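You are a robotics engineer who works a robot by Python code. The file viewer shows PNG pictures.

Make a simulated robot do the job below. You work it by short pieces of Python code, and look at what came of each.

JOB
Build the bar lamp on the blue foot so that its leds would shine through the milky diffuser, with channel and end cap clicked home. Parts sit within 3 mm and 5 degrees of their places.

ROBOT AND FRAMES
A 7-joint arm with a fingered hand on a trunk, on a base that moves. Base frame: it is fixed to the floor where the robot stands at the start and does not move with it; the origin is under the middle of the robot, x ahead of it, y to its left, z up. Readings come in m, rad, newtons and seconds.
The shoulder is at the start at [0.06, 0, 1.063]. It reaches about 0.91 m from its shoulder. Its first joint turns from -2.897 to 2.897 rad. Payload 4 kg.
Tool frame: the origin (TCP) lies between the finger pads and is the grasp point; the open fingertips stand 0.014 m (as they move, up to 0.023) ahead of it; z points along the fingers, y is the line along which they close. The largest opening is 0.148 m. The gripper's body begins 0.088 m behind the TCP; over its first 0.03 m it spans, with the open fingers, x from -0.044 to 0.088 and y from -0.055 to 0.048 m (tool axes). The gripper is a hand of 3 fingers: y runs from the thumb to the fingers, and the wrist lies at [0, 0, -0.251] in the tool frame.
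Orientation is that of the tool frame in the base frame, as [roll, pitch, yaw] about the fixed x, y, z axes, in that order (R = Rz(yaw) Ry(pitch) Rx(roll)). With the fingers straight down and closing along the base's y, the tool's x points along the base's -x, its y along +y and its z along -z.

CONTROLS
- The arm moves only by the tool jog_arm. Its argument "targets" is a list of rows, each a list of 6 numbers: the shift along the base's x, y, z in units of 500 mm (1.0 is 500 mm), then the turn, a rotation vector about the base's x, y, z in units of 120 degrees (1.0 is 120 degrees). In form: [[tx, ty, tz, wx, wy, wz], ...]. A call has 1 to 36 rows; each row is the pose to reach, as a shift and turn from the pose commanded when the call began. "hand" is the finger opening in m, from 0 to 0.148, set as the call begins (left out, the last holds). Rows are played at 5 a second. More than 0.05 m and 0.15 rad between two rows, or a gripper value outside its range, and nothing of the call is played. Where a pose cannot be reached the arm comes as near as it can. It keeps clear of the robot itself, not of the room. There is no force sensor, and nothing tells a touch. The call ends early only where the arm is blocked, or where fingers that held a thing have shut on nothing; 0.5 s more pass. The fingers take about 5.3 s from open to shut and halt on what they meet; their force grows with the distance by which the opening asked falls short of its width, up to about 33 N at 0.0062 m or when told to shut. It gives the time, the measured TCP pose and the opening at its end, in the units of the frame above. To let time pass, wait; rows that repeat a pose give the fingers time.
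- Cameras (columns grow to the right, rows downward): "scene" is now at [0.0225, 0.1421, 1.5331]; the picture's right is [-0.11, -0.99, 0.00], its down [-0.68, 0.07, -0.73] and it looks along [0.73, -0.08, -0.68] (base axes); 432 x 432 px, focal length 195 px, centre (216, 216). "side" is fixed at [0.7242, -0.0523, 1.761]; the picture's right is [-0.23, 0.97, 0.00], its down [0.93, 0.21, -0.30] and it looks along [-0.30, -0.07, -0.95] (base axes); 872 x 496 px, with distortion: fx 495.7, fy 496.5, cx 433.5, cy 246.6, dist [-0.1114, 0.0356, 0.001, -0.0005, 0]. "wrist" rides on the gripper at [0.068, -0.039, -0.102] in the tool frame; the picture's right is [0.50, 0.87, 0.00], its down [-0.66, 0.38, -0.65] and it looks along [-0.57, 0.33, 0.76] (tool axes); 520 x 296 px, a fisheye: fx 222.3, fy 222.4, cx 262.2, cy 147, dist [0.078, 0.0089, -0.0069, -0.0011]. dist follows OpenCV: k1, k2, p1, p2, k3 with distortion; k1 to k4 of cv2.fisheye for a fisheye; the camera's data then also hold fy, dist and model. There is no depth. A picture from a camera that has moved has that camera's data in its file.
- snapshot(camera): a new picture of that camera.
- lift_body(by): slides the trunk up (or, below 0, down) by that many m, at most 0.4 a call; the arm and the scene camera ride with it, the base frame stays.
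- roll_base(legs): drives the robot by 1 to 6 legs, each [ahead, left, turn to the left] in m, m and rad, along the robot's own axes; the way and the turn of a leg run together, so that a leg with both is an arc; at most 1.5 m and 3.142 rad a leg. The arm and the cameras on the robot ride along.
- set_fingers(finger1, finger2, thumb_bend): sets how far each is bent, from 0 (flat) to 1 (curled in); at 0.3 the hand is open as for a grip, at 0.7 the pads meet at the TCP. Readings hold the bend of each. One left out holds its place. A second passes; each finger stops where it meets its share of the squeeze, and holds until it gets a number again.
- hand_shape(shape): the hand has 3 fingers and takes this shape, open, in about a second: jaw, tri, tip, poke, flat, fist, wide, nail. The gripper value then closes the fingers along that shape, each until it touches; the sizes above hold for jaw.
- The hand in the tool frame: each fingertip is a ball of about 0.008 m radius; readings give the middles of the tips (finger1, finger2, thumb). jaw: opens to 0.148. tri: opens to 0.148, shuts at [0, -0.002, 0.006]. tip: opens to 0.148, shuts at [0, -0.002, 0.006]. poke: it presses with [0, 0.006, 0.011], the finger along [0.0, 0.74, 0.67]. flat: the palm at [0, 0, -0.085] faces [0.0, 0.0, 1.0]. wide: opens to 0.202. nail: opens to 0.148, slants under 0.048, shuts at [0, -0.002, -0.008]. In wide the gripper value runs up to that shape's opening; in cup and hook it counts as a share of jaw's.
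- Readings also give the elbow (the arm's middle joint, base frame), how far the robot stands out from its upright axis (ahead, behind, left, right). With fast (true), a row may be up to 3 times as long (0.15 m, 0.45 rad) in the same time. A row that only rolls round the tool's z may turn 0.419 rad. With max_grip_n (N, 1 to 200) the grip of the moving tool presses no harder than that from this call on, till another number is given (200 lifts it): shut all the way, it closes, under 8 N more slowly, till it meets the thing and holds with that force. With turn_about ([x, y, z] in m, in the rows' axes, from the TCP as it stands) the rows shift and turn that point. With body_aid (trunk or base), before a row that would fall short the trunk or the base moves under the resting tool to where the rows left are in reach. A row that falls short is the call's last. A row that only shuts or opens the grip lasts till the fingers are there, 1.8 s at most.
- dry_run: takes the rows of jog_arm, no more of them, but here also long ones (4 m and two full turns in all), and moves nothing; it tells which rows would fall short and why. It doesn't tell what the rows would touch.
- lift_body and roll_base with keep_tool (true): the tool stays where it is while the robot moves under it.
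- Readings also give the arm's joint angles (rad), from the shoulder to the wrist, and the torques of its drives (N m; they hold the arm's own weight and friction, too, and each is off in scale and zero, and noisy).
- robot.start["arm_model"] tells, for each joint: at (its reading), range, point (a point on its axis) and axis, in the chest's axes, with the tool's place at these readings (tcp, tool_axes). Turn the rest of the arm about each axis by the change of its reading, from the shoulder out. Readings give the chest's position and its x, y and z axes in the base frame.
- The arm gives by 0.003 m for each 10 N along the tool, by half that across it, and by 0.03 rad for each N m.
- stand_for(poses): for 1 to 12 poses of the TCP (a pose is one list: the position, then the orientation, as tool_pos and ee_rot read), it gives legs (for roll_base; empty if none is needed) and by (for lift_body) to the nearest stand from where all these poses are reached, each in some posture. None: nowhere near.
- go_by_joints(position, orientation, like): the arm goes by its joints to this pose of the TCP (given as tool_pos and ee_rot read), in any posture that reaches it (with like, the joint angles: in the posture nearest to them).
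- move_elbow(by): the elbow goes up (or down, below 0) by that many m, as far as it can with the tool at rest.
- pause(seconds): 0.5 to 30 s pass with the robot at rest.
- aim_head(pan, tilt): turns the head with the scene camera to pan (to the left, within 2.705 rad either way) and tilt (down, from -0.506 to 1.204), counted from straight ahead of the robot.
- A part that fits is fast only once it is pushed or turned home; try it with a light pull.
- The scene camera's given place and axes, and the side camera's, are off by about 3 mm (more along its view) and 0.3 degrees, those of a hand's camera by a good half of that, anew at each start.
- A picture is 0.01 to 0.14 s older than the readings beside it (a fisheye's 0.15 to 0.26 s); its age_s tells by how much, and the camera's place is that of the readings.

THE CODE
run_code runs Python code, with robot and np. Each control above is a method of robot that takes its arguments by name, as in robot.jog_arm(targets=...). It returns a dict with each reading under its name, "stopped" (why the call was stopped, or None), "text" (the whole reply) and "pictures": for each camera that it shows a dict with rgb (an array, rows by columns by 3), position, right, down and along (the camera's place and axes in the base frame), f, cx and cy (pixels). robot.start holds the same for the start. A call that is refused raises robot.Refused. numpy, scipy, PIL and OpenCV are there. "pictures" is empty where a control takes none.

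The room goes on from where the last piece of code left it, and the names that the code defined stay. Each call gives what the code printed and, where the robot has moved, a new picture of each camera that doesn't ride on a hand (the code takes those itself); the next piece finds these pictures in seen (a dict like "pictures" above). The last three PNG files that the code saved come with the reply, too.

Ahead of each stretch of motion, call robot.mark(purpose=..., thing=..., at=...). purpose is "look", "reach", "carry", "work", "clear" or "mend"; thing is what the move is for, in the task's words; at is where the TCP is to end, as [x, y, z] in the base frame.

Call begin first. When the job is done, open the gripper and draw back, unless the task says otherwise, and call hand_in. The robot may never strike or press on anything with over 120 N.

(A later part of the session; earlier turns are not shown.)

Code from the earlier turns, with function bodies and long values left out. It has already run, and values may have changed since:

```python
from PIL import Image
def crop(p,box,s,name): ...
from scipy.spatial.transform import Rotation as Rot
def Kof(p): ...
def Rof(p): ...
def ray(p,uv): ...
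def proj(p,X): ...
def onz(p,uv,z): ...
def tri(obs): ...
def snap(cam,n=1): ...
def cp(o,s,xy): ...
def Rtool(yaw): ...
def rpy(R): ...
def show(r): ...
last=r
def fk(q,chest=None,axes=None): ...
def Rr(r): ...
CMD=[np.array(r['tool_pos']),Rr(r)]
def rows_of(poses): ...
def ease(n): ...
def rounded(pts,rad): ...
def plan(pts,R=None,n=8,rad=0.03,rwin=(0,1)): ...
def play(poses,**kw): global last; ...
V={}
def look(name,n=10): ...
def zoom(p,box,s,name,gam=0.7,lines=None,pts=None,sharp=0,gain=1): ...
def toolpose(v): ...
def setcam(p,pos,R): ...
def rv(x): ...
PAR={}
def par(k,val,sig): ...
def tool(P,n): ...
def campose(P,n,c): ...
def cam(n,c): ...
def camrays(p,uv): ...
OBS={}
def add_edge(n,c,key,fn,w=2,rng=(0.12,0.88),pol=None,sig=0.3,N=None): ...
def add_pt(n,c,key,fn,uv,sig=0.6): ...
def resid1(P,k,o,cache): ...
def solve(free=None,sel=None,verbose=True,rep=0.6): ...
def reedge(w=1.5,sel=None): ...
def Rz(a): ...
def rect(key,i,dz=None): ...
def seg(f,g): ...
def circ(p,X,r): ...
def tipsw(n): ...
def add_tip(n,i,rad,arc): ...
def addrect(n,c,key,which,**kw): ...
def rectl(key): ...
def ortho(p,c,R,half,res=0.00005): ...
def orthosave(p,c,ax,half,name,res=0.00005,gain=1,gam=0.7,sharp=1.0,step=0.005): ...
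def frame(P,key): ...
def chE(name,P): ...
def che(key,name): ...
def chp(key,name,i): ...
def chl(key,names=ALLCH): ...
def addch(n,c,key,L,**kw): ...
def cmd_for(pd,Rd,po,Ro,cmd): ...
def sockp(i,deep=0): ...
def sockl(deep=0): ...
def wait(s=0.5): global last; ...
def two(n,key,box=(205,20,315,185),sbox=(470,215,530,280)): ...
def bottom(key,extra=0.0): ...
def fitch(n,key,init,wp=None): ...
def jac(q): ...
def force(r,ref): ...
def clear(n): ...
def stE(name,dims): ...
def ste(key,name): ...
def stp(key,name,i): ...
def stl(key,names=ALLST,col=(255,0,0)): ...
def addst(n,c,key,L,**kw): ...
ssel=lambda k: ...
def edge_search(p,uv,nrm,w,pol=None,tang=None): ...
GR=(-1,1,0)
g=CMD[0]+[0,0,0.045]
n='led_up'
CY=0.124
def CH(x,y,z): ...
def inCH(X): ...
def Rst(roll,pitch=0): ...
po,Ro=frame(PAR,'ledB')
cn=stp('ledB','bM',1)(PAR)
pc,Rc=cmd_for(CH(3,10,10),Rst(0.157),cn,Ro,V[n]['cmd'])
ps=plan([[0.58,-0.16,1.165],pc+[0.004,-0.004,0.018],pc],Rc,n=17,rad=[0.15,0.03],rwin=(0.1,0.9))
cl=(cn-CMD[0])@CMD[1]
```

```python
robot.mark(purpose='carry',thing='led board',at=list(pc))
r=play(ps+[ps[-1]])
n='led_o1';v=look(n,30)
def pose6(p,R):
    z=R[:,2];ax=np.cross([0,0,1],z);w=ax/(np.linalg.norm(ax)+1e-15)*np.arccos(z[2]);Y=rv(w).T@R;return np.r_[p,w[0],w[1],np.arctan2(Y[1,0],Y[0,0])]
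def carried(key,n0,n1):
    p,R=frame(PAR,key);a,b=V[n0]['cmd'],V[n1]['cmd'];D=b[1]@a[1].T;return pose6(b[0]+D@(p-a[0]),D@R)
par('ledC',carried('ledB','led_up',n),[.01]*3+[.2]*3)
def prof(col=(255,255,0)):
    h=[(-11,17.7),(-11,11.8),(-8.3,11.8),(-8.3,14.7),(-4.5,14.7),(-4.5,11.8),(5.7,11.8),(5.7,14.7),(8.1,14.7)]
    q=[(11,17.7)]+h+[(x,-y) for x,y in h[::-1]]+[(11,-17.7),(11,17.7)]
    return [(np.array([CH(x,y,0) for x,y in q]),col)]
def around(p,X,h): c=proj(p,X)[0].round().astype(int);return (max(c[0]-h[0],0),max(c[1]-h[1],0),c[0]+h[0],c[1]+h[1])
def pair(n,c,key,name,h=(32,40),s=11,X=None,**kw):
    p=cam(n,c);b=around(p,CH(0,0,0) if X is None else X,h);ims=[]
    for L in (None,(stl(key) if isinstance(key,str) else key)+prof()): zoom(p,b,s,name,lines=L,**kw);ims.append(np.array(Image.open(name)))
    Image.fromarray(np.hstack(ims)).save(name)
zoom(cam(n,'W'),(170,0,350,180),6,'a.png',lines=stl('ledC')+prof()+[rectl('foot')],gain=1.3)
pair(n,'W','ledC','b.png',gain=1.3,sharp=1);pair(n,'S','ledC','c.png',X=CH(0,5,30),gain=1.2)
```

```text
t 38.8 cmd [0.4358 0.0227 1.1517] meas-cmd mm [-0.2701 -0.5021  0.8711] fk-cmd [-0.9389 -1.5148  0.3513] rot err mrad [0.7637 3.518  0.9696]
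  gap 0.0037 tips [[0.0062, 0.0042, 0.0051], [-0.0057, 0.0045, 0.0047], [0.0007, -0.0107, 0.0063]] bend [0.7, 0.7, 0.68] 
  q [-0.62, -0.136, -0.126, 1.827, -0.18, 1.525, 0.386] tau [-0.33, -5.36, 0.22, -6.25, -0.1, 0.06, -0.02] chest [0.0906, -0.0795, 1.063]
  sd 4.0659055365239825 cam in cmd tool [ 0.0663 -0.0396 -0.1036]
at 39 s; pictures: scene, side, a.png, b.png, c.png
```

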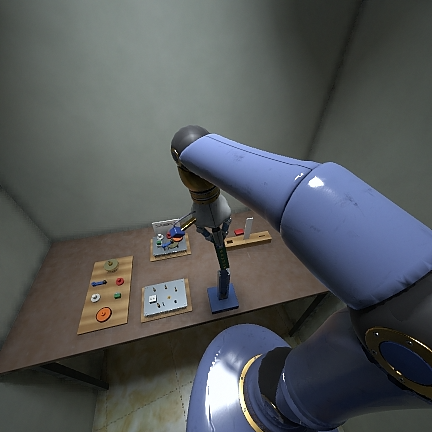

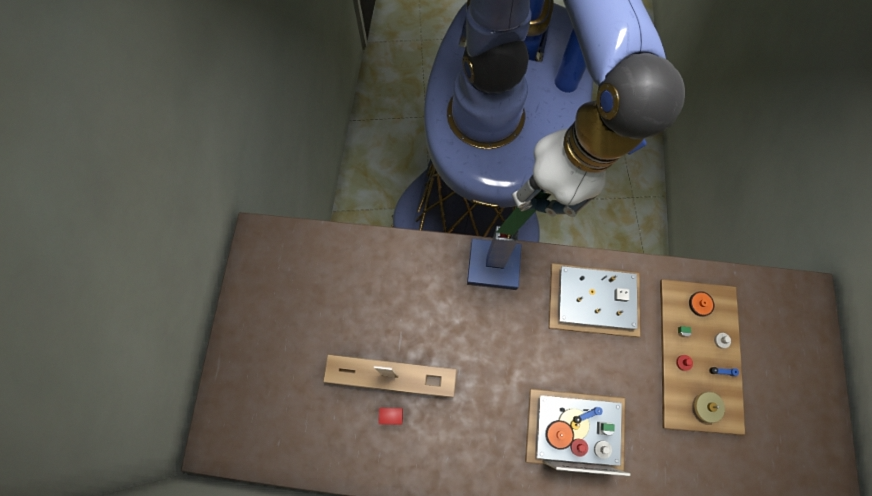

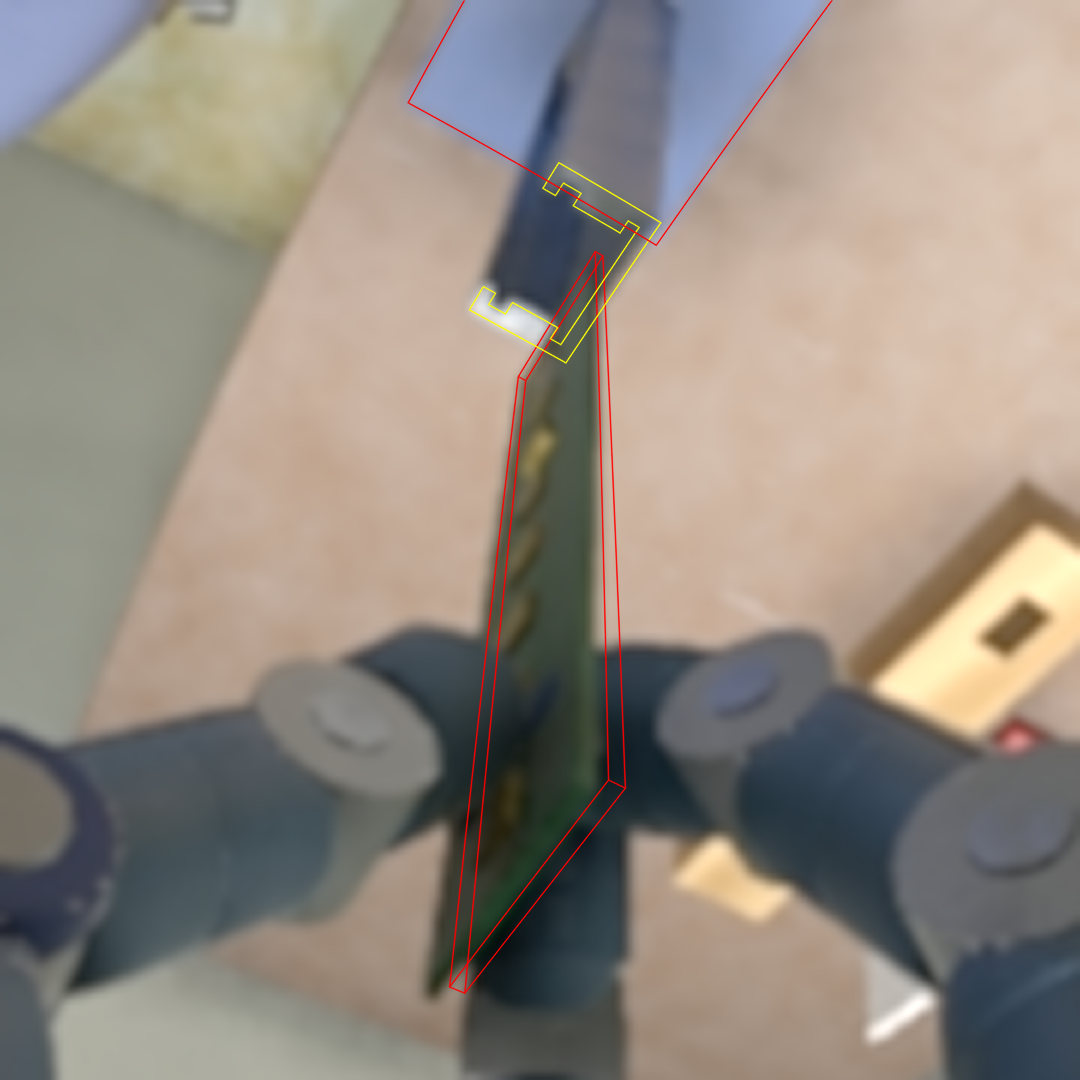

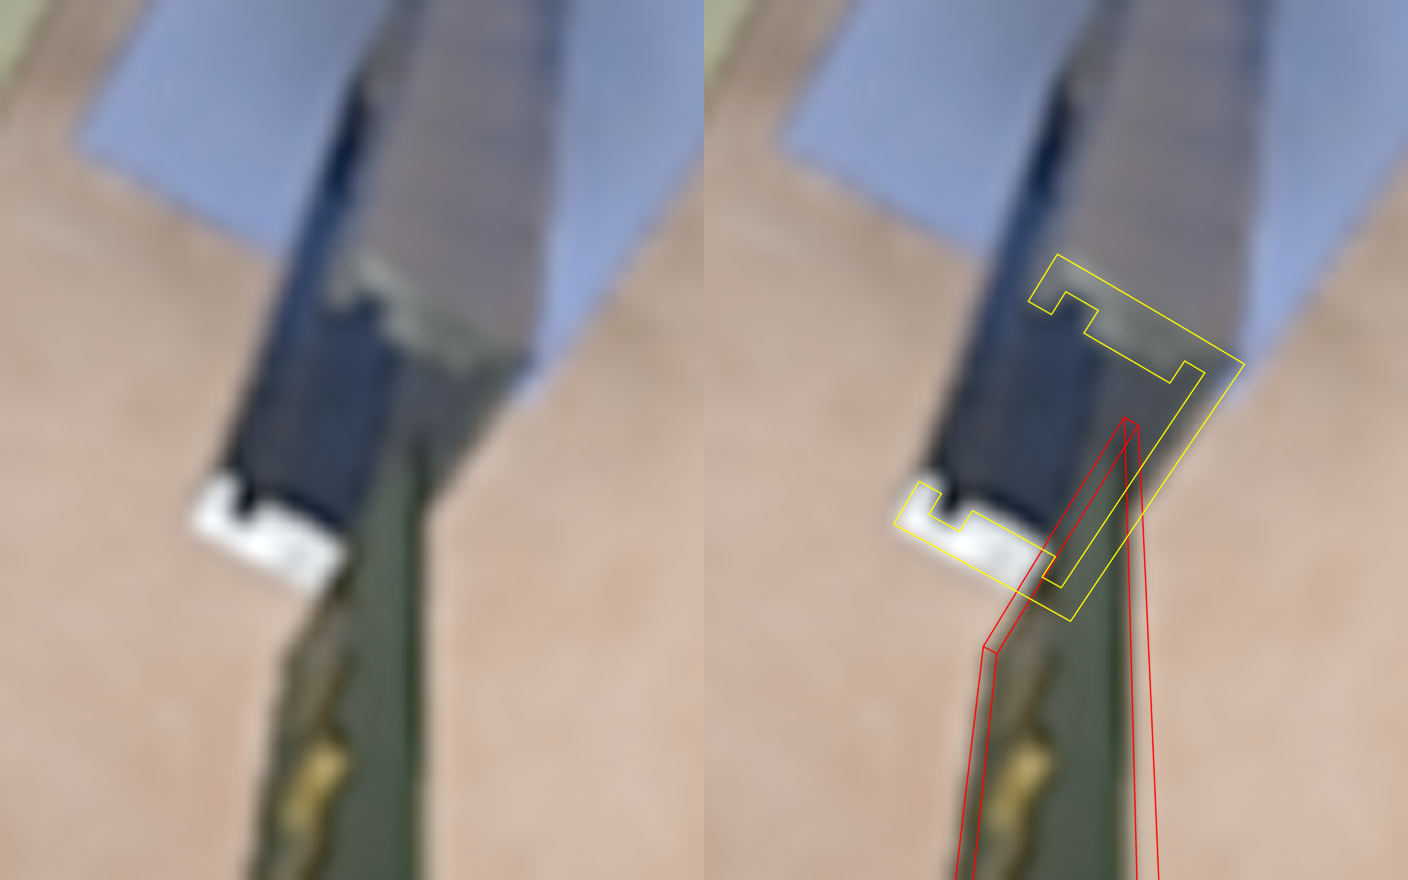

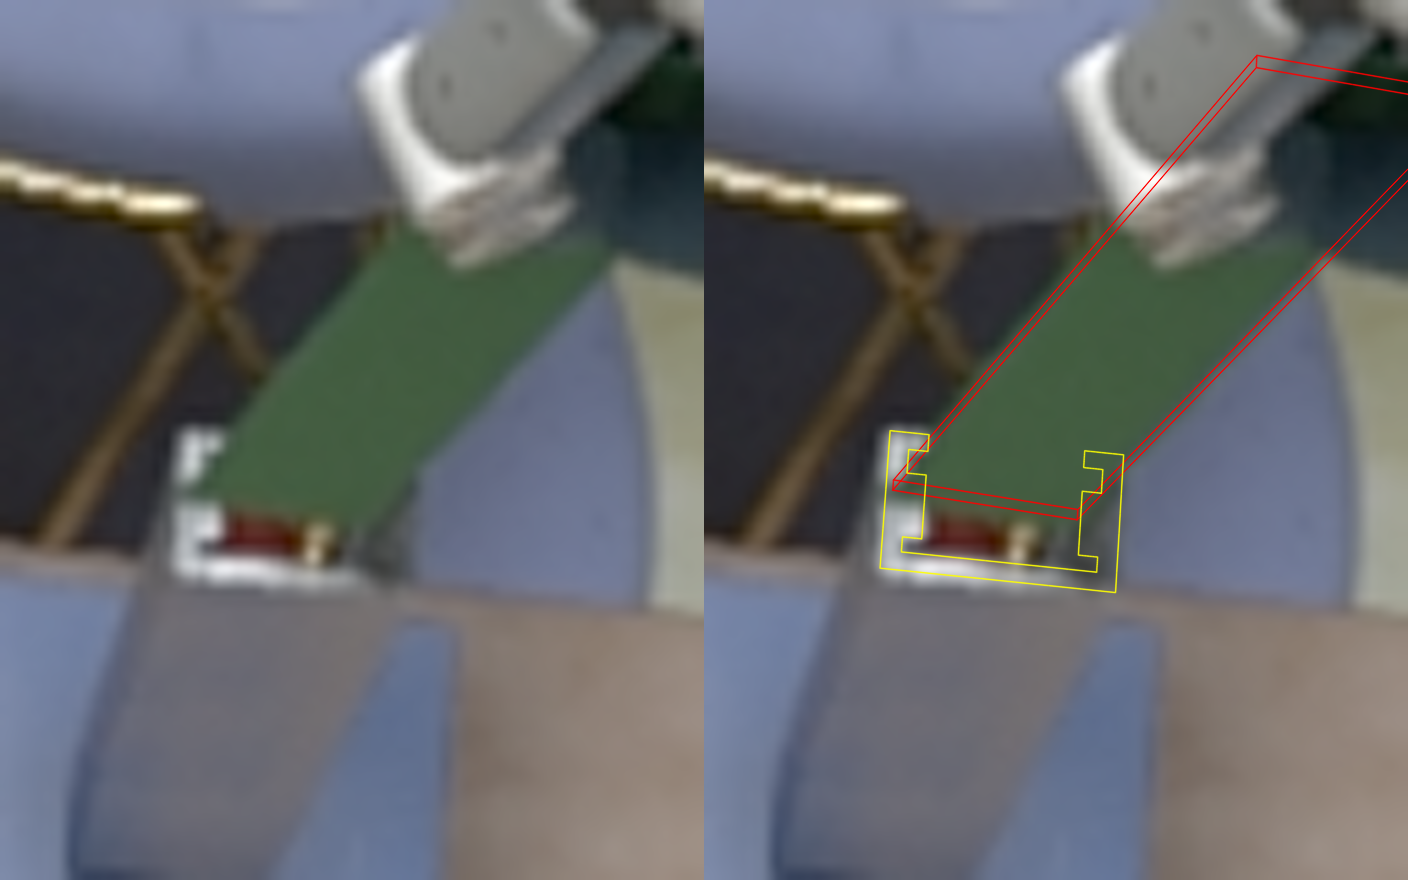

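```python
def anchor(n):
    tool(PAR,n);sel=lambda k:k[0]==n and k[1]=='W' and k[2].startswith(('foot','chH'))
    addrect(n,'W','foot',[(0,.03,.3),(2,.25,.9),(3,.65,.95)],pol=[-1,0.3,1.6],w=2.5)
    addch(n,'W','chH',[('tR',.1,.6),('vFR',.04,.35),('vBL',.08,.8)],sig=0.3,w=2.5)
    solve(['t_'+n],sel,verbose=False);reedge(1.5,sel);solve(['t_'+n],sel,verbose=False)
def rep(key):
    p,R=frame(PAR,key);Q=Rz(CY).T@R
    print('corners in channel mm: L',inCH(stp(key,'bM',1)(PAR)).round(2),'R',inCH(stp(key,'bM',0)(PAR)).round(2),'top',inCH(p).round(1),'roll,pitch,yaw deg',np.degrees([Q[1,2],Q[0,2],-Q[0,1]]).round(2))
clear('led_up');PAR.pop('t_led_up');V['led_up'].pop('tp')
anchor(n)
for j,(nm,i,q) in enumerate([('tM',0,(432,998)),('tM',1,(592,793)),('bM',0,(520,380))]): add_pt(n,'W','p%d'%j,stp('ledC',nm,i),cp((170,0),6,q),1)
b=around(cam(n,'S'),CH(0,5,30),(32,40))
for j,(nm,i,q) in enumerate([('bB',0,(182,497)),('bB',1,(362,526))]): add_pt(n,'S','p%d'%j,stp('ledC',nm,i),cp(b[:2],11,q),1)
solve(['ledC','ledd'],lambda k:k[0]==n,verbose=False)
for k in [k for k in OBS if k[0]==n and k[2][0]=='p']: OBS.pop(k)
addst(n,'W','ledC',[('vFR',.42,.95),('vFR',.01,.1),('vBL',.25,.75)],w=2)
addst(n,'W','ledC',[('vBL',.01,.12),'tB',('bF',.45,.95)],w=1.5,pol=(0,1,-1),sig=0.4);addst(n,'W','ledC',[('bF',.03,.22)],w=1.5)
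addst(n,'S','ledC',[('vFR',.5,.82),('vBL',.5,.85),('bB',.25,.6)],w=1.5,pol=(-.5,1,-.5))
solve(verbose=False);reedge(1.2,lambda k:k[0]==n);solve();rep('ledC')
zoom(cam(n,'W'),(170,0,350,180),6,'a.png',lines=stl('ledC')+prof()+[rectl('foot')],gain=1.3)
pair(n,'W','ledC','b.png',gain=1.3,sharp=1);pair(n,'S','ledC','c.png',X=CH(0,5,30),gain=1.2)
```

```text
W [-0.39  1.79  0.75 -2.24  1.21 -2.14] +- [0.34 0.26 0.69 1.01 1.32 1.06]
S [ 3.64  0.82  4.59 -1.42  3.43  4.93] +- [1.63 1.46 1.4  1.62 1.81 1.2 ]
C [-3.01 -0.41  3.63 -2.19  1.67 -1.85] +- [2.24 2.63 2.89 3.61 3.37 2.07]
foot [434.67   2.87 824.1  117.72  89.83  99.07] +- [0.35 0.32 0.96 2.39 0.23 0.26]
rack [ 694.08 -143.3   832.36  126.3    50.16  240.8 ] +- [0.39 0.31 1.01 1.92 0.27 0.5 ]
table [800.] +- [20.]
tipr [8.49] +- [0.21]
t_start [ 0.05  0.08  0.02  0.03 -0.02  0.01] +- [0.37 0.37 0.37 0.67 0.67 0.68]
t_rolled [-0.4   0.13 -0.13 -0.09  0.34  0.43] +- [0.36 0.38 0.37 0.66 0.68 0.68]
t_ch_hover [-0.21  0.53  0.15  0.35  0.41 -0.42] +- [0.23 0.22 0.28 0.61 0.63 0.63]
tipd [ 0.65 -0.01] +- [0.29 0.63]
t_ch_pre [-0.37 -0.06 -0.21  0.1  -0.09  0.21] +- [0.22 0.21 0.28 0.6  0.64 0.63]
t_ch_grip [ 0.01  0.41 -0.29  0.38  0.02  0.06] +- [0.27 0.25 0.33 0.67 0.68 0.69]
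chd [ 21.94  35.43   2.86  11.8  164.02   5.33] +- [0.11 0.11 0.1  0.4  0.85 0.63]
chA [ 683.49  -63.69 1004.54   -0.44   -1.28  125.99] +- [0.41 0.25 0.8  1.31 1.5  4.76]
t_ch_up [ 0.28 -0.67 -0.13 -0.28 -0.29 -0.01] +- [0.24 0.25 0.31 0.65 0.66 0.66]
chB [ 687.48  -61.37 1054.95  -51.16   74.27  147.9 ] +- [0.52 0.31 0.84 1.87 2.46 6.8 ]
t_ch_near [ 0.37 -0.18  0.28 -0.07 -0.26  0.06] +- [0.27 0.24 0.36 0.66 0.68 0.69]
chC [ 454.16    2.3  1028.47  -39.82  -37.96  102.79] +- [0.51 0.29 0.83 1.95 2.54 6.35]
sock [-0.06 -0.41 17.2  17.03 27.96 19.22  0.21] +- [0.21 0.2  0.51 0.72 0.78 1.03 2.97]
chH [434.65   2.7  995.83  -0.21  -0.58 130.02] +- [0.35 0.25 0.73 1.68 1.8  4.9 ]
t_ch_i2 [-0.23  0.32  0.03 -0.17  0.45 -0.05] +- [0.25 0.22 0.29 0.63 0.64 0.69]
ledd [  1.6   28.78 168.2 ] +- [0.09 0.38 2.12]
difd [  3.21  28.35 160.  ] +- [ 0.16  0.45 10.  ]
ledA [ 700.68 -222.43  971.49    1.94  -19.35  129.64] +- [0.45 0.54 0.94 5.69 3.36 6.71]
difA [ 690.27 -143.6   970.07   -5.27  -36.33  126.7 ] +- [ 0.63  0.52  1.34  4.93  5.53 11.  ]
t_ch_free [ 0.32 -0.71  0.01 -0.36 -0.69 -0.16] +- [0.25 0.22 0.3  0.63 0.62 0.66]
t_led_hover [ 0.11  0.08  0.16 -0.06  0.29  0.02] +- [0.28 0.32 0.37 0.68 0.67 0.69]
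t_led_pre [ 0.  0.  0. -0.  0.  0.] +- [0.4 0.4 0.4 0.7 0.7 0.7]
t_led_grip [-0. -0.  0. -0.  0.  0.] +- [0.4 0.4 0.4 0.7 0.7 0.7]
ledB [ 701.69 -222.3  1016.65    0.79  -10.41  125.54] +- [ 10.  10.  10. 200. 200. 200.]
ledC [ 431.24   25.78 1170.65 -169.07  -46.81  153.47] +- [ 0.9   1.42  1.6   8.11  4.74 10.21]
t_led_o1 [ 0.03  0.07  0.06  0.17 -0.27 -0.06] +- [0.3  0.34 0.37 0.66 0.65 0.7 ]
  big ('rolled', 'W', 'foot_e3') 18 -0.67 0.05
  big ('ch_near', 'W', 'chC1') 3 0.57 0.44
  big ('ch_near', 'S', 'chC1') 3 0.22 0.65
  big ('ch_hover', 'W', 'ledAp1') 3 0.01 0.71
  big ('led_hover', 'S', 'chH_tB_0.15') 6 -1.08 0.73
cost 260.13573330902875 215
corners in channel mm: L [3.36 8.45 6.71] R [  4.14 -19.89  11.7 ] top [ -0.5  23.3 174.8] roll,pitch,yaw deg [ 9.89 -1.46  1.56]
at 39 s; pictures: a.png, b.png, c.png
```

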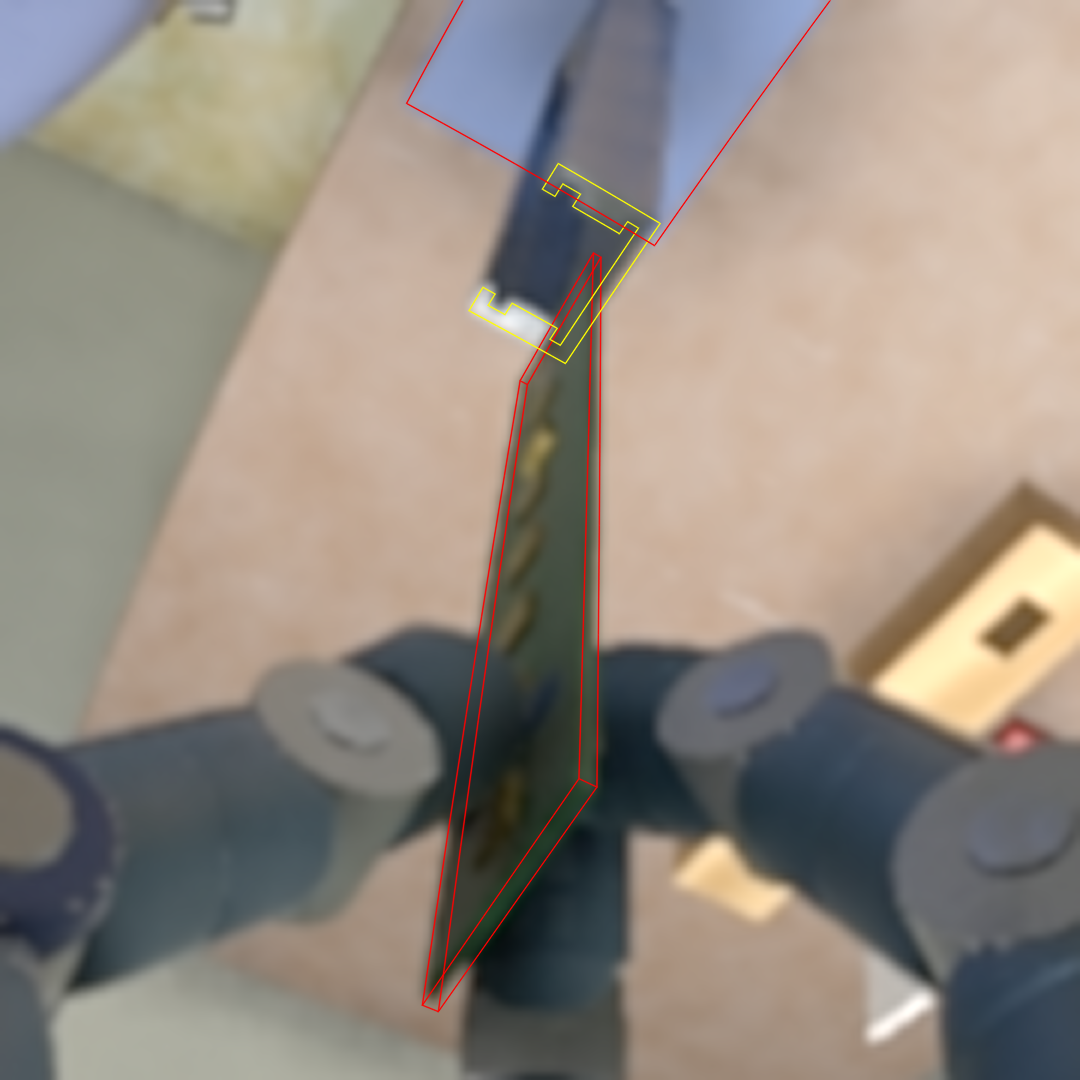

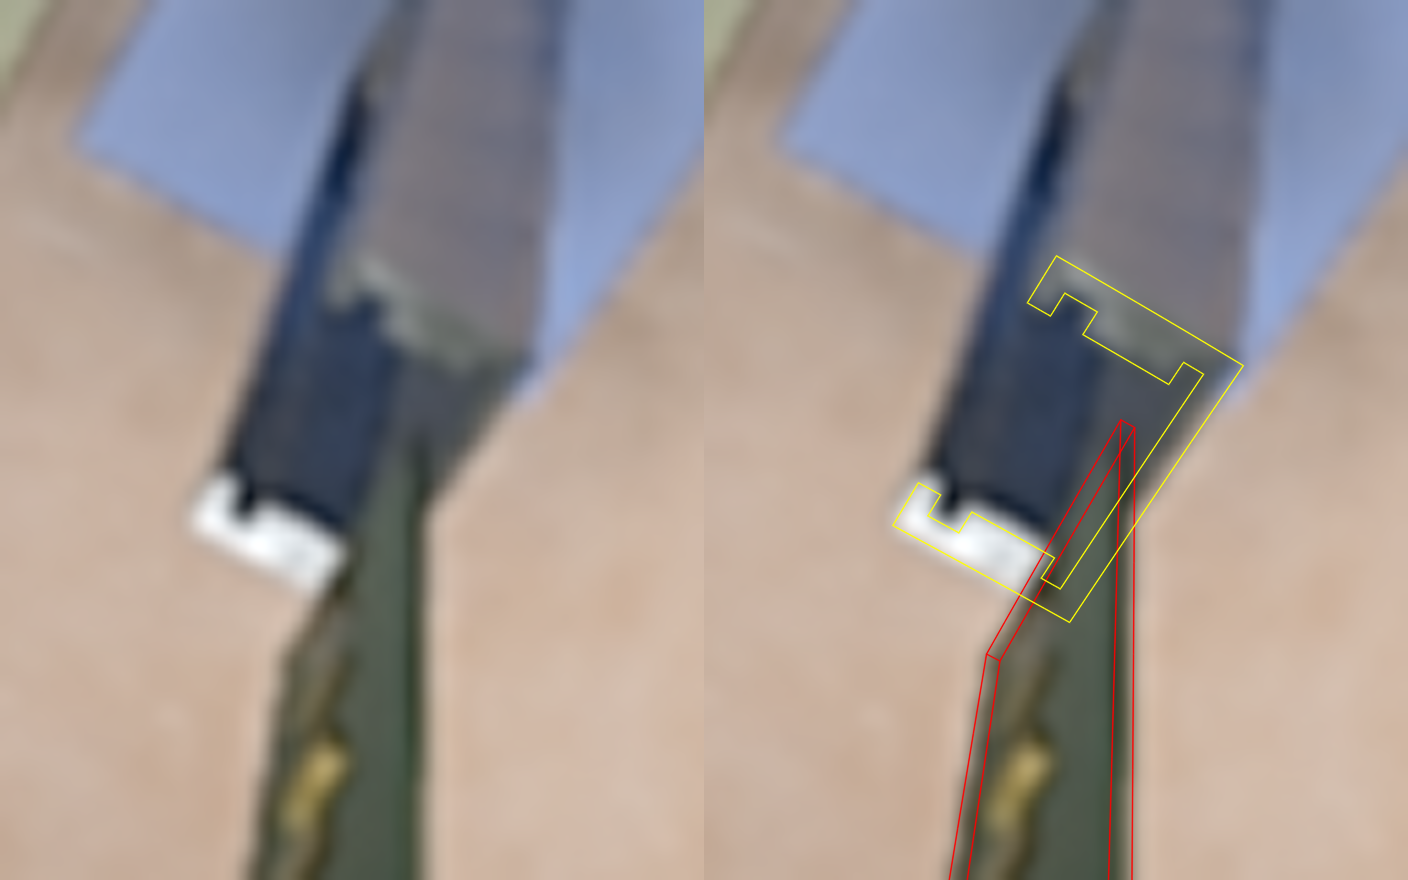

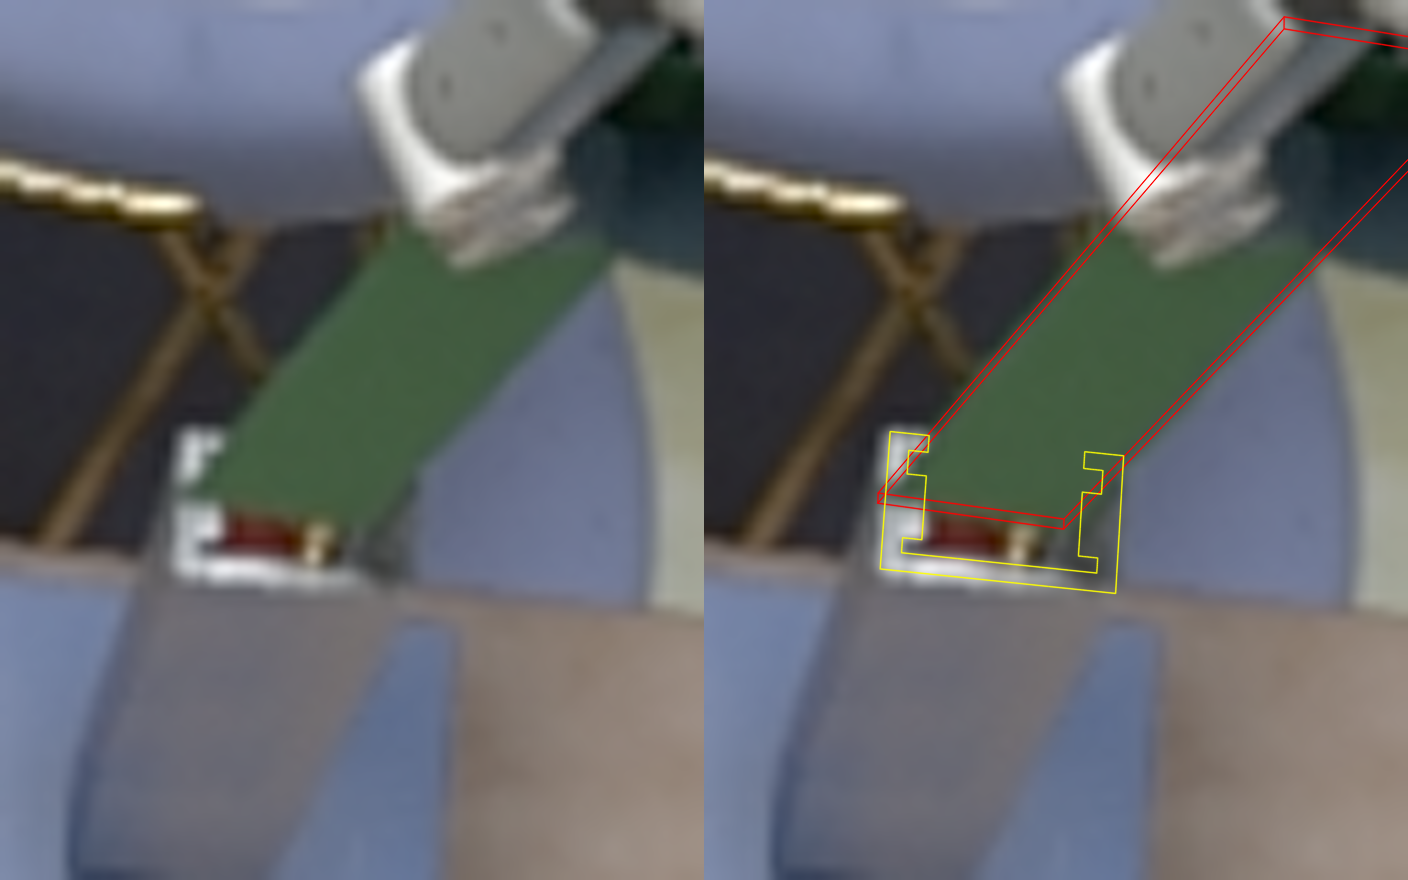

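```python
_res0=resid1
def resid1(P,k,o,cache):
    return o['fn'](P) if o['t']=='g' else _res0(P,k,o,cache)
def intool(key,n,P=None):
    P=P or PAR;tp,tR=tool(P,n);p,R=frame(P,key);return (p-tp)@tR,tR.T@R
def addgrip(n,key,mu,sg):
    def f(P):
        p,R=intool(key,n,P);return 0.1*np.r_[(p*1e3-mu)/sg,R[0,0]/0.02]
    OBS[(n,'G','grip')]=dict(t='g',fn=f,sig=0.1)
print(intool('ledC',n))
for k in ('ledB','t_led_pre','t_led_grip'): PAR.pop(k)
V['led_pre'].pop('tp');V['led_grip'].pop('tp')
OBS.pop(('led_hover','S','chH_tB_0.15'))
addgrip(n,'ledC',np.array([0.3,-3,-16.0]),np.array([.8,1.2,1.0]))
solve(verbose=False);print({k:(PAR[k]*1e3).round(2) for k in ('ledd','chd','chH','t_'+n,'W')});print(intool('ledC',n));rep('ledC')
for k,o in OBS.items():
    if k[0]==n: e=resid1(PAR,k,o,{});print(k,len(e),e.mean().round(2),e.std().round(2))
print('tool axes in channel',Rz(CY).T@tool(PAR,n)[1])
pair(n,'C','ledC','c.png',h=(16,24),s=20,X=CH(0,0,20),gain=1.5)
```

```text
(array([ 0.0013, -0.0039, -0.0182]), array([[ 0.0248,  0.9997, -0.0039],
       [ 0.9991, -0.0249, -0.0357],
       [-0.0358, -0.003 , -0.9994]]))
{'ledd': array([  1.61,  28.66, 166.26]), 'chd': array([ 21.96,  35.44,   2.87,  11.8 , 163.97,   5.3 ]), 'chH': array([434.69,   2.7 , 995.62,  -0.32,  -0.38, 129.57]), 't_led_o1': array([ 0.05,  0.13,  0.06,  0.16, -0.24, -0.06]), 'W': array([-0.37,  1.78,  0.91, -2.28,  1.15, -2.12])}
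(array([ 0.0001, -0.0033, -0.0164]), array([[ 0.016 ,  0.9998, -0.0107],
       [ 0.9993, -0.0163, -0.0326],
       [-0.0327, -0.0101, -0.9994]]))
corners in channel mm: L [3.48 8.52 7.23] R [  4.01 -19.74  12.  ] top [  0.   22.  173.5] roll,pitch,yaw deg [ 9.51 -1.28  1.06]
('led_o1', 'W', 'foot_e0_0.03') 9 -0.05 0.1
('led_o1', 'W', 'foot_e2_0.25') 22 0.18 0.17
('led_o1', 'W', 'foot_e3_0.65') 9 -0.07 0.05
('led_o1', 'W', 'chH_tR_0.10') 6 -0.06 0.08
('led_o1', 'W', 'chH_vFR_0.04') 10 0.32 0.37
('led_o1', 'W', 'chH_vBL_0.08') 17 -0.07 0.15
('led_o1', 'W', 'ledC_vFR_0.42') 24 0.09 0.1
('led_o1', 'W', 'ledC_vFR_0.01') 12 -0.08 0.1
('led_o1', 'W', 'ledC_vBL_0.25') 24 -0.24 0.06
('led_o1', 'W', 'ledC_vBL_0.01') 13 0.19 0.12
('led_o1', 'W', 'ledC_tB_0.15') 18 0.05 0.13
('led_o1', 'W', 'ledC_bF_0.45') 6 -0.43 0.14
('led_o1', 'W', 'ledC_bF_0.03') 3 0.21 0.05
('led_o1', 'S', 'ledC_vFR_0.50') 11 0.06 0.18
('led_o1', 'S', 'ledC_vBL_0.50') 12 -0.18 0.11
('led_o1', 'S', 'ledC_bB_0.25') 3 0.01 0.12
('led_o1', 'G', 'grip') 4 -0.0 0.05
tool axes in channel [[-0.0023  0.9999 -0.0103]
 [ 0.9843  0.0005 -0.1766]
 [-0.1766 -0.0105 -0.9842]]
at 39 s; pictures: c.png
```

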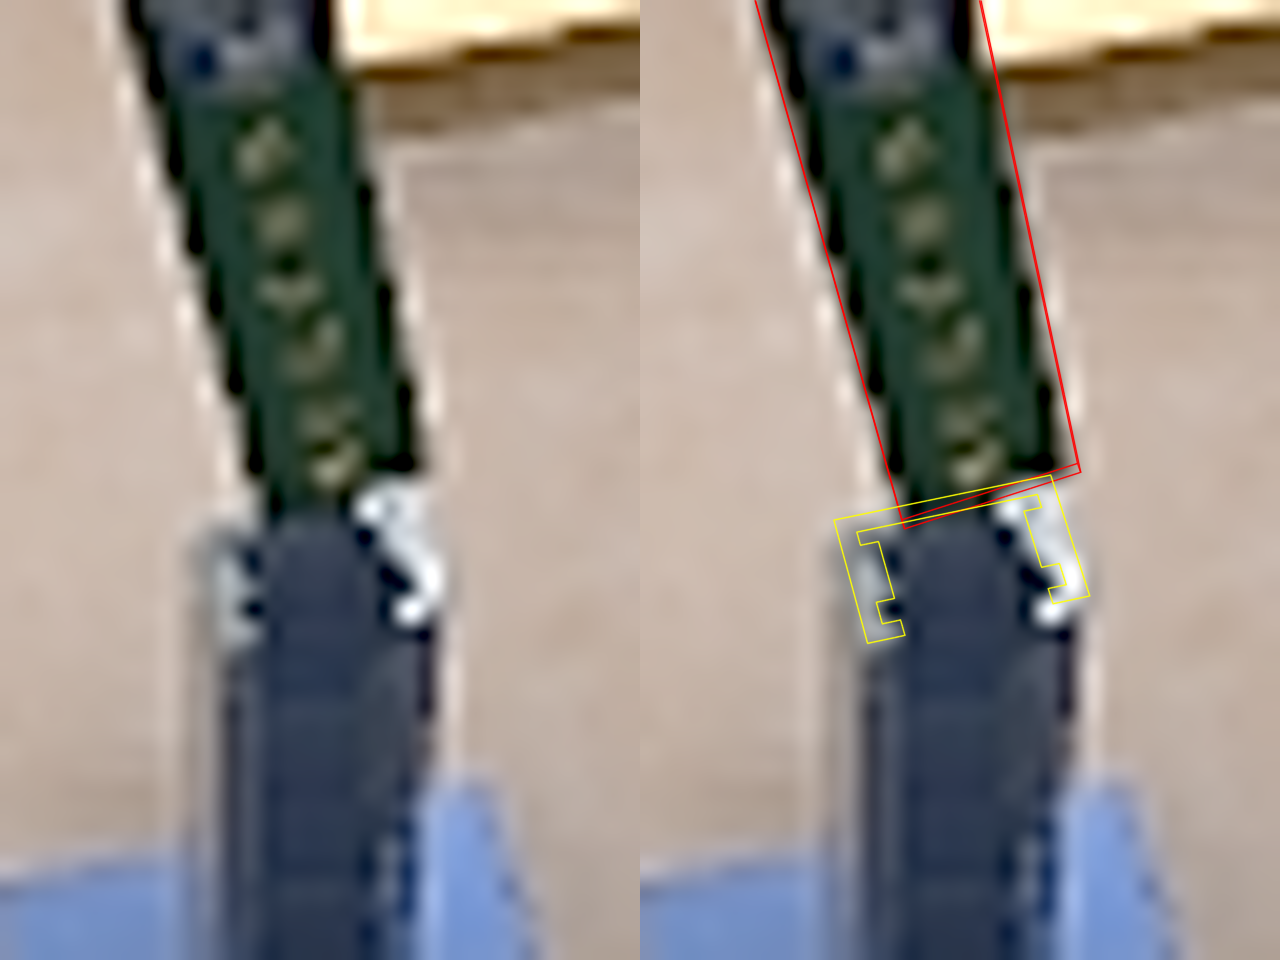

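```python
HOLD=dict(c=stp('ledC','bM',1)(PAR),R=frame(PAR,'ledC')[1],cmd=V[n]['cmd'])
def corner(x,y,z,roll,pitch=0,yaw=0):
    Rd=Rz(CY+np.radians(yaw))@rv([0,np.radians(pitch),0])@rv([-np.radians(roll),0,0])
    return cmd_for(CH(x,y,z),Rd,HOLD['c'],HOLD['R'],HOLD['cmd'])
ps=[corner(3.7,8.9,6,9.5,-1.1,0.9),corner(4.3,9.6,3,9.6,-0.8,0.7),corner(4.8,10,0,9.7,-0.6,0.6),corner(5.3,10.1,-2,9.7,-0.6,0.6),corner(6.5,10.2,-2.8,9.7,-0.6,0.6),corner(8,10.5,-2.9,9.7,-0.6,0.6),corner(8.3,11.5,-3,9.7,-0.6,0.6),corner(8.3,13,-3.1,9.7,-0.6,0.6),corner(8.3,14,-3.2,9.7,-0.6,0.6),corner(8.3,14.2,-3.2,9.7,-0.6,0.6)]
REF=dict(last)
robot.mark(purpose='carry',thing='led board',at=list(ps[-1][0]))
r=play(ps);force(r,REF)
n='led_o2';v=look(n,30)
def fitled(n,key,prev,n0,side=(.5,.82),wv=((.42,.9),(.25,.7)),bot=True):
    anchor(n);pi,Ri=intool(prev,n0);tp,tR=tool(PAR,n);par(key,pose6(tp+tR@pi,tR@Ri),[.01]*3+[.2]*3);print('rigid:',end=' ');rep(key)
    addst(n,'W',key,[('vFR',)+wv[0],('vFR',.01,.1),('vBL',)+wv[1]],w=2.5)
    addst(n,'W',key,[('vBL',.01,.12),'tB'],w=2,pol=(0,1,-1),sig=0.4)
    addst(n,'S',key,[('vFR',)+side,('vBL',)+side],w=2,pol=(-.5,1,-.5))
    addgrip(n,key,pi*1e3,np.array([.5,.7,.5]));sel=lambda k:k[0]==n
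    solve([key,'t_'+n],sel,verbose=False);reedge(1.2,sel);solve([key,'t_'+n],sel);rep(key)
    p2,R2=intool(key,n);print('in-hand change mm',((p2-pi)*1e3).round(2),'rot mrad (strip axes)',(Rot.from_matrix(Ri.T@R2).as_rotvec()*1e3).round(1))
fitled(n,'ledD','ledC','led_o1')
pair(n,'W','ledD','b.png',gain=1.3,sharp=1);pair(n,'S','ledD','c.png',X=CH(0,5,30),gain=1.2);pair(n,'C','ledD','a.png',h=(16,24),s=20,X=CH(0,0,20),gain=1.5)
```

```text
t 41.1 cmd [0.4412 0.0294 1.1413] meas-cmd mm [-1.4739 -0.6253  1.5282] fk-cmd [-1.9575 -1.2945  1.9687] rot err mrad [ 3.2241 -6.6006  3.8933]
  gap 0.0045 tips [[0.0062, 0.0042, 0.0051], [-0.0073, 0.0042, 0.0047], [0.0007, -0.0107, 0.0063]] bend [0.71, 0.7, 0.68] 
  q [-0.621, -0.112, -0.119, 1.831, -0.175, 1.501, 0.407] tau [-0.22, -5.51, 0.17, -5.95, -0.08, 0.07, -0.02] chest [0.0905, -0.0796, 1.063]
  force on tool N [0.2 0.2 0.5]
  sd 3.2594368601178565 cam in cmd tool [ 0.0672 -0.0411 -0.1036]
rigid: corners in channel mm: L [ 9.18 15.16 -2.73] R [  9.45 -13.1    2.05] top [  5.7  28.7 163.6] roll,pitch,yaw deg [ 9.55 -1.24  0.55]
ledD [ 436.87   32.22 1159.32 -181.44  -27.31  123.62] +- [0.3  0.43 0.51 5.35 4.01 5.46]
t_led_o2 [ 0.32  0.42  0.23  0.56 -0.28 -0.12] +- [0.2  0.24 0.36 0.64 0.62 0.7 ]
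cost 27.100751539387154 14
corners in channel mm: L [ 6.6  12.79 -2.39] R [  6.58 -15.39   2.84] top [  5.8  29.  163.7] roll,pitch,yaw deg [10.45 -0.27 -0.05]
in-hand change mm [ 0.15  0.06 -0.14] rot mrad (strip axes) [-15.8  17.  -10.1]
at 41 s; pictures: scene, side, b.png, c.png, a.png
```

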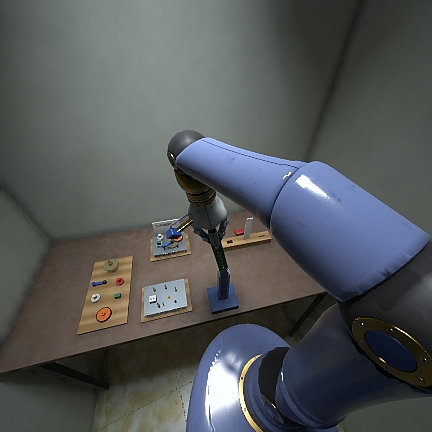

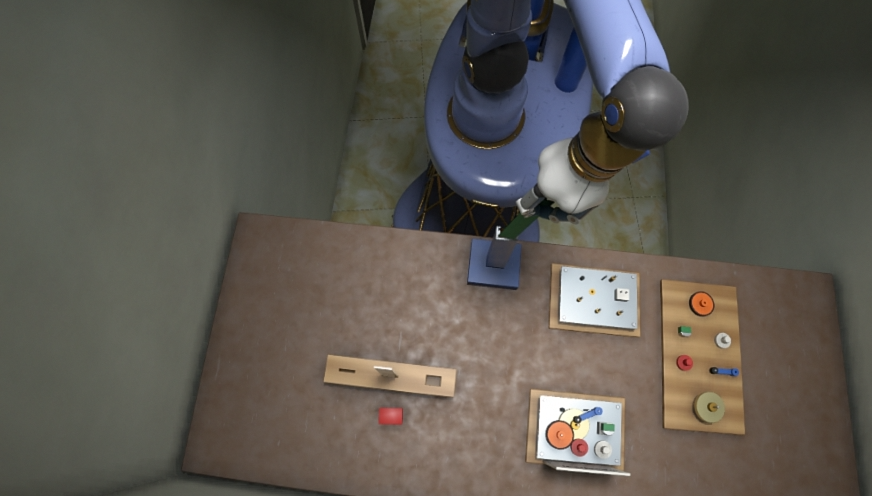

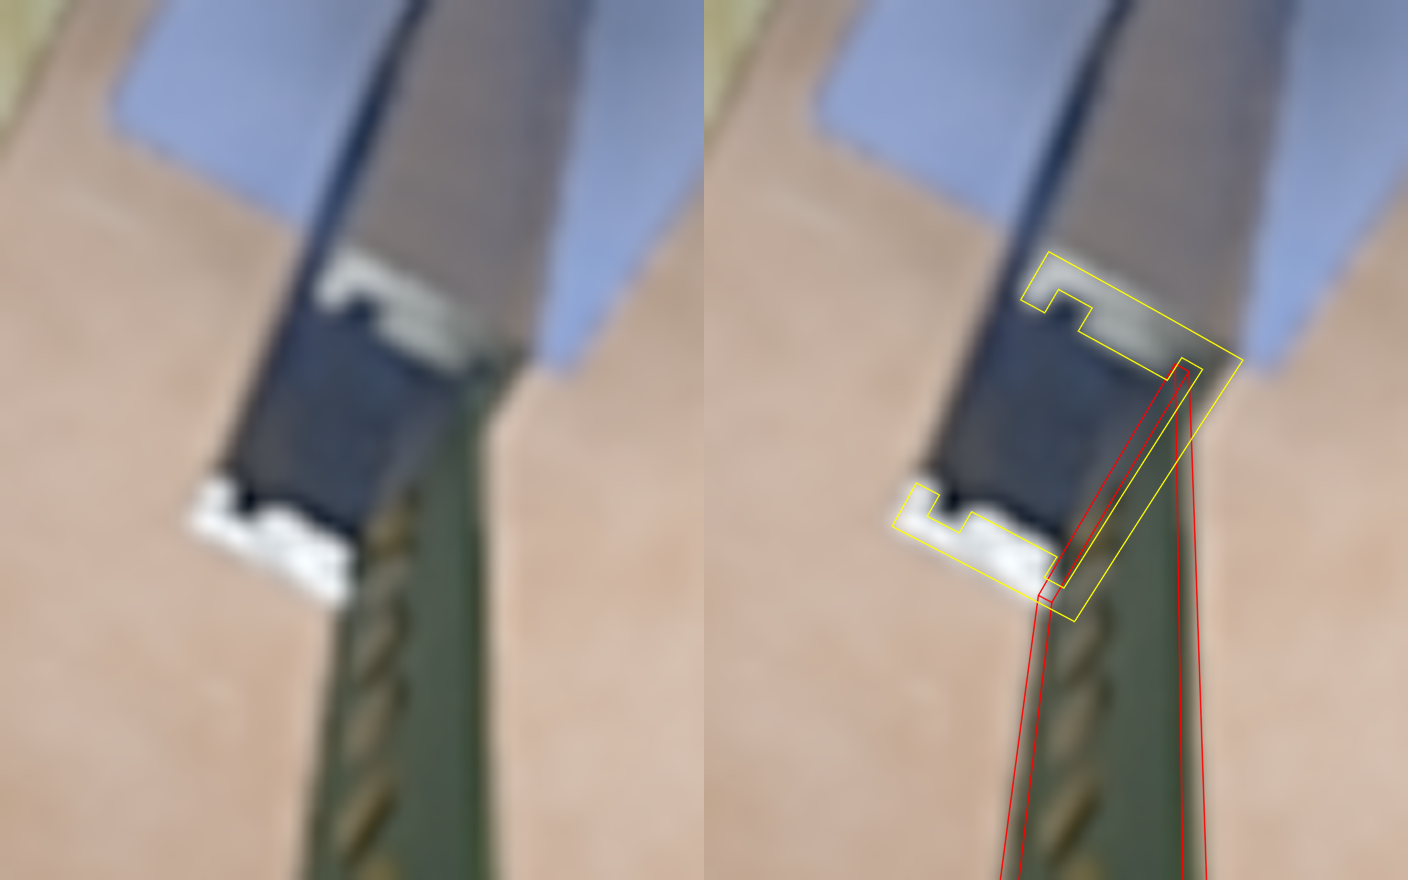

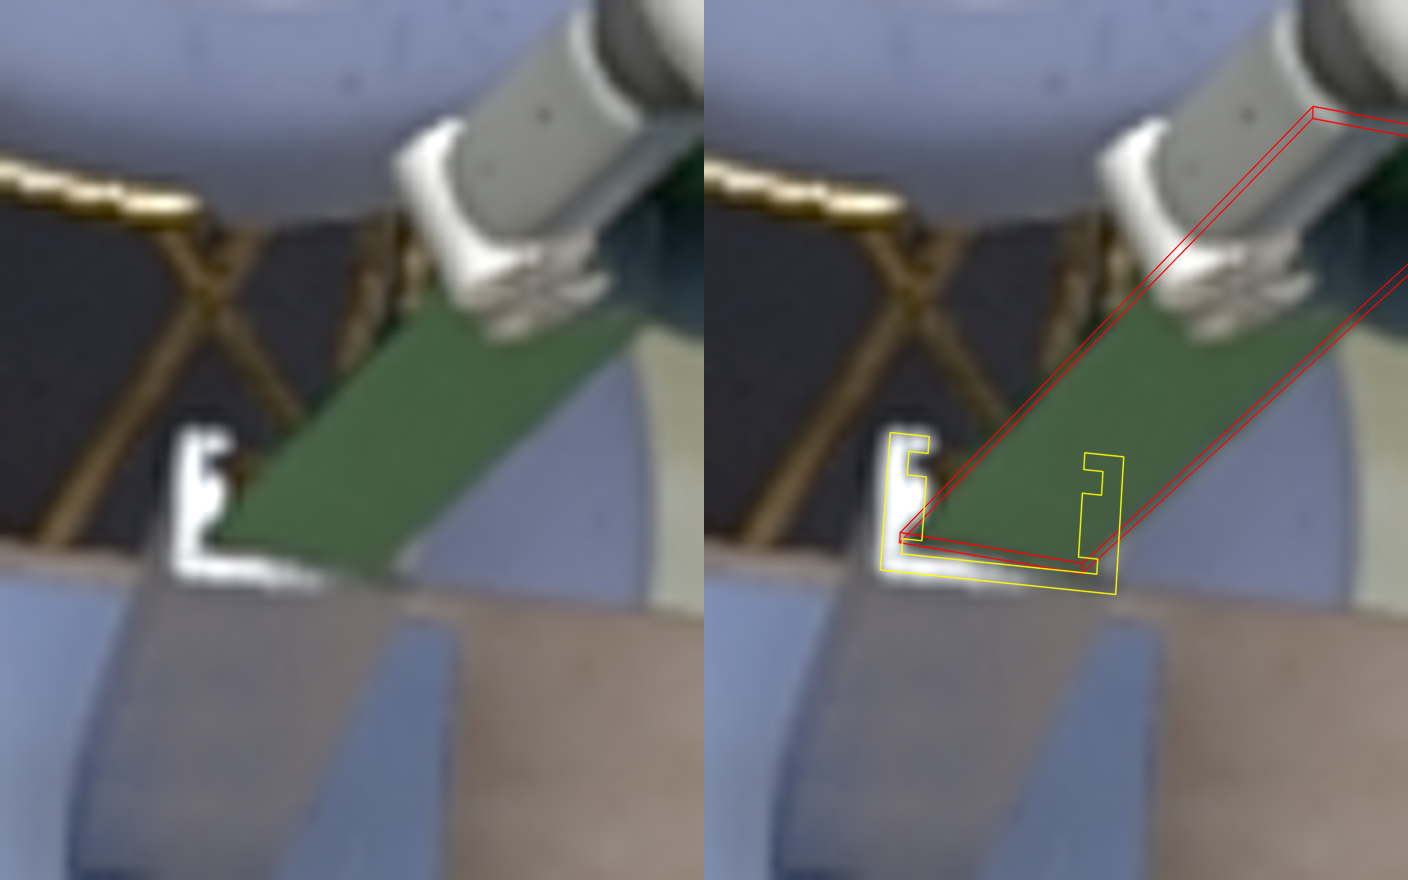

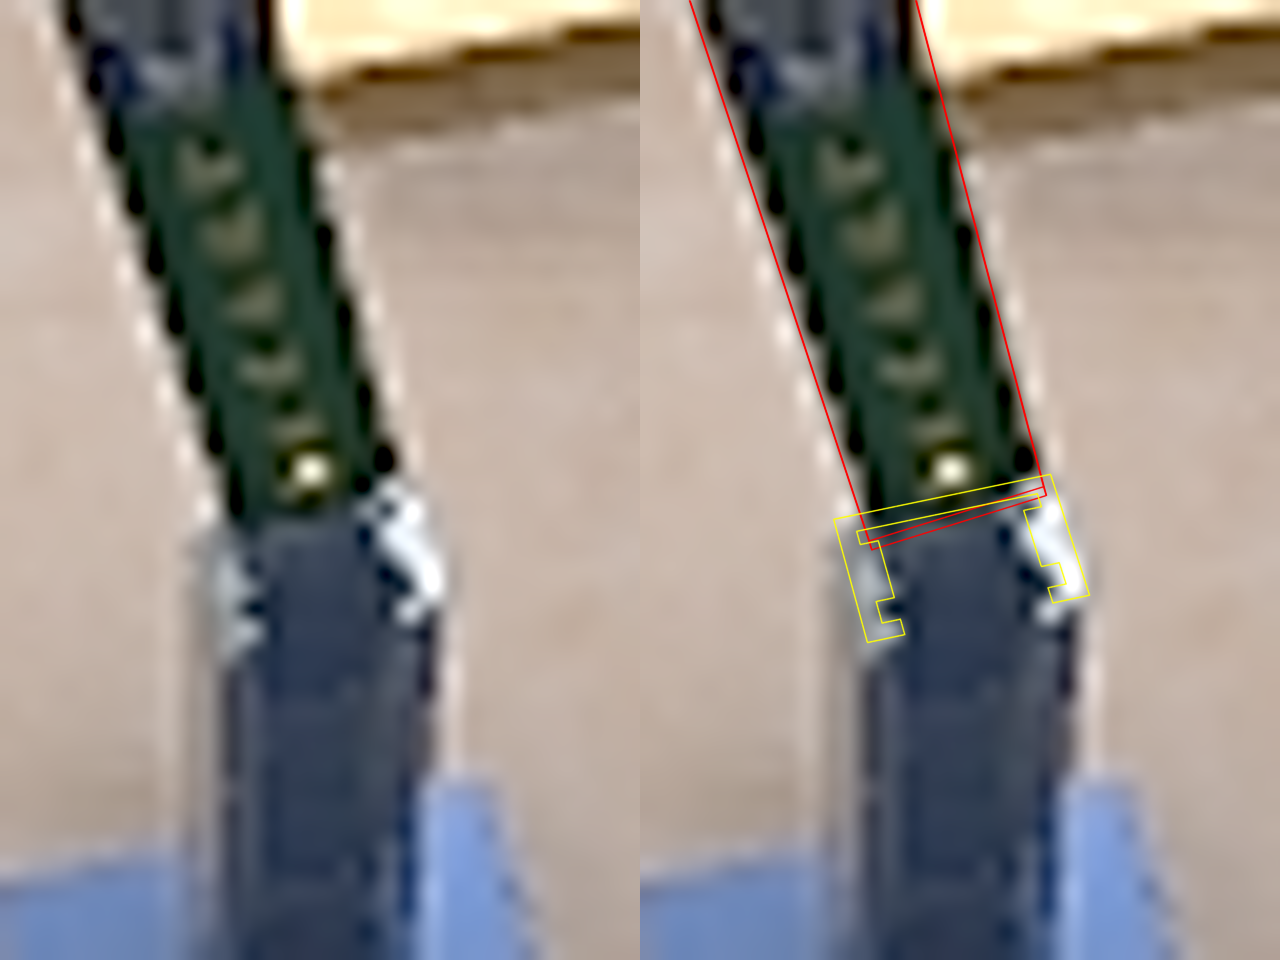

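```python
ps=[corner(8.3-0.2*u,14.2+0.9*u,-3.2,9.7*(1-u),-0.6+0.3*u,0.6) for u in ease(7)]
ps+=[corner(8.0,15.0,z,0,-0.3,0.5) for z in (-4.2,-5.5,-6)]
robot.mark(purpose='carry',thing='led board',at=list(ps[-1][0]))
r=play(ps);force(r,REF)
n='led_o3';v=look(n,30)
fitled(n,'ledE','ledD','led_o2',side=(.6,.82))
pair(n,'W','ledE','b.png',gain=1.3,sharp=1);pair(n,'S','ledE','c.png',X=CH(0,5,30),gain=1.2);pair(n,'C','ledE','a.png',h=(16,24),s=20,X=CH(0,0,20),gain=1.5)
```

```text
t 43.2 cmd [0.4449 0.0053 1.1383] meas-cmd mm [-2.0112 -0.0673  4.8283] fk-cmd [-1.4946  0.4189  4.3994] rot err mrad [ 1.4063 -1.1574  5.2557]
  gap 0.0037 tips [[0.0049, 0.0041, 0.0051], [-0.0064, 0.0046, 0.0051], [0.0007, -0.0107, 0.0063]] bend [0.71, 0.7, 0.69] 
  q [-0.553, -0.157, -0.232, 1.862, -0.042, 1.457, 0.208] tau [-0.31, -2.39, 0.49, -4.02, 0.26, -0.24, -0.02] chest [0.0909, -0.0783, 1.0633]
  force on tool N [-0.8 -1.5  8.4]
  sd 5.105177918200043 cam in cmd tool [ 0.067  -0.041  -0.1062]
rigid: corners in channel mm: L [ 5.49 13.56 -2.66] R [  5.59 -15.1   -2.21] top [  6.7   1.9 163.8] roll,pitch,yaw deg [0.91 0.4  0.19]
ledE [ 441.2     5.36 1159.69  -21.04   -2.81  130.43] +- [0.29 0.38 0.55 3.84 3.   5.36]
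t_led_o3 [ 0.59  0.44  0.15  0.5  -0.62 -0.05] +- [0.21 0.21 0.37 0.64 0.63 0.7 ]
cost 23.59364678332226 14
corners in channel mm: L [ 6.73 12.64 -2.46] R [  6.92 -16.02  -1.85] top [  6.8   1.8 164.1] roll,pitch,yaw deg [ 1.22 -0.01  0.37]
in-hand change mm [-0.08  0.09 -0.23] rot mrad (strip axes) [-5.4 -7.1  3.1]
at 43 s; pictures: scene, side, b.png, c.png, a.png
```

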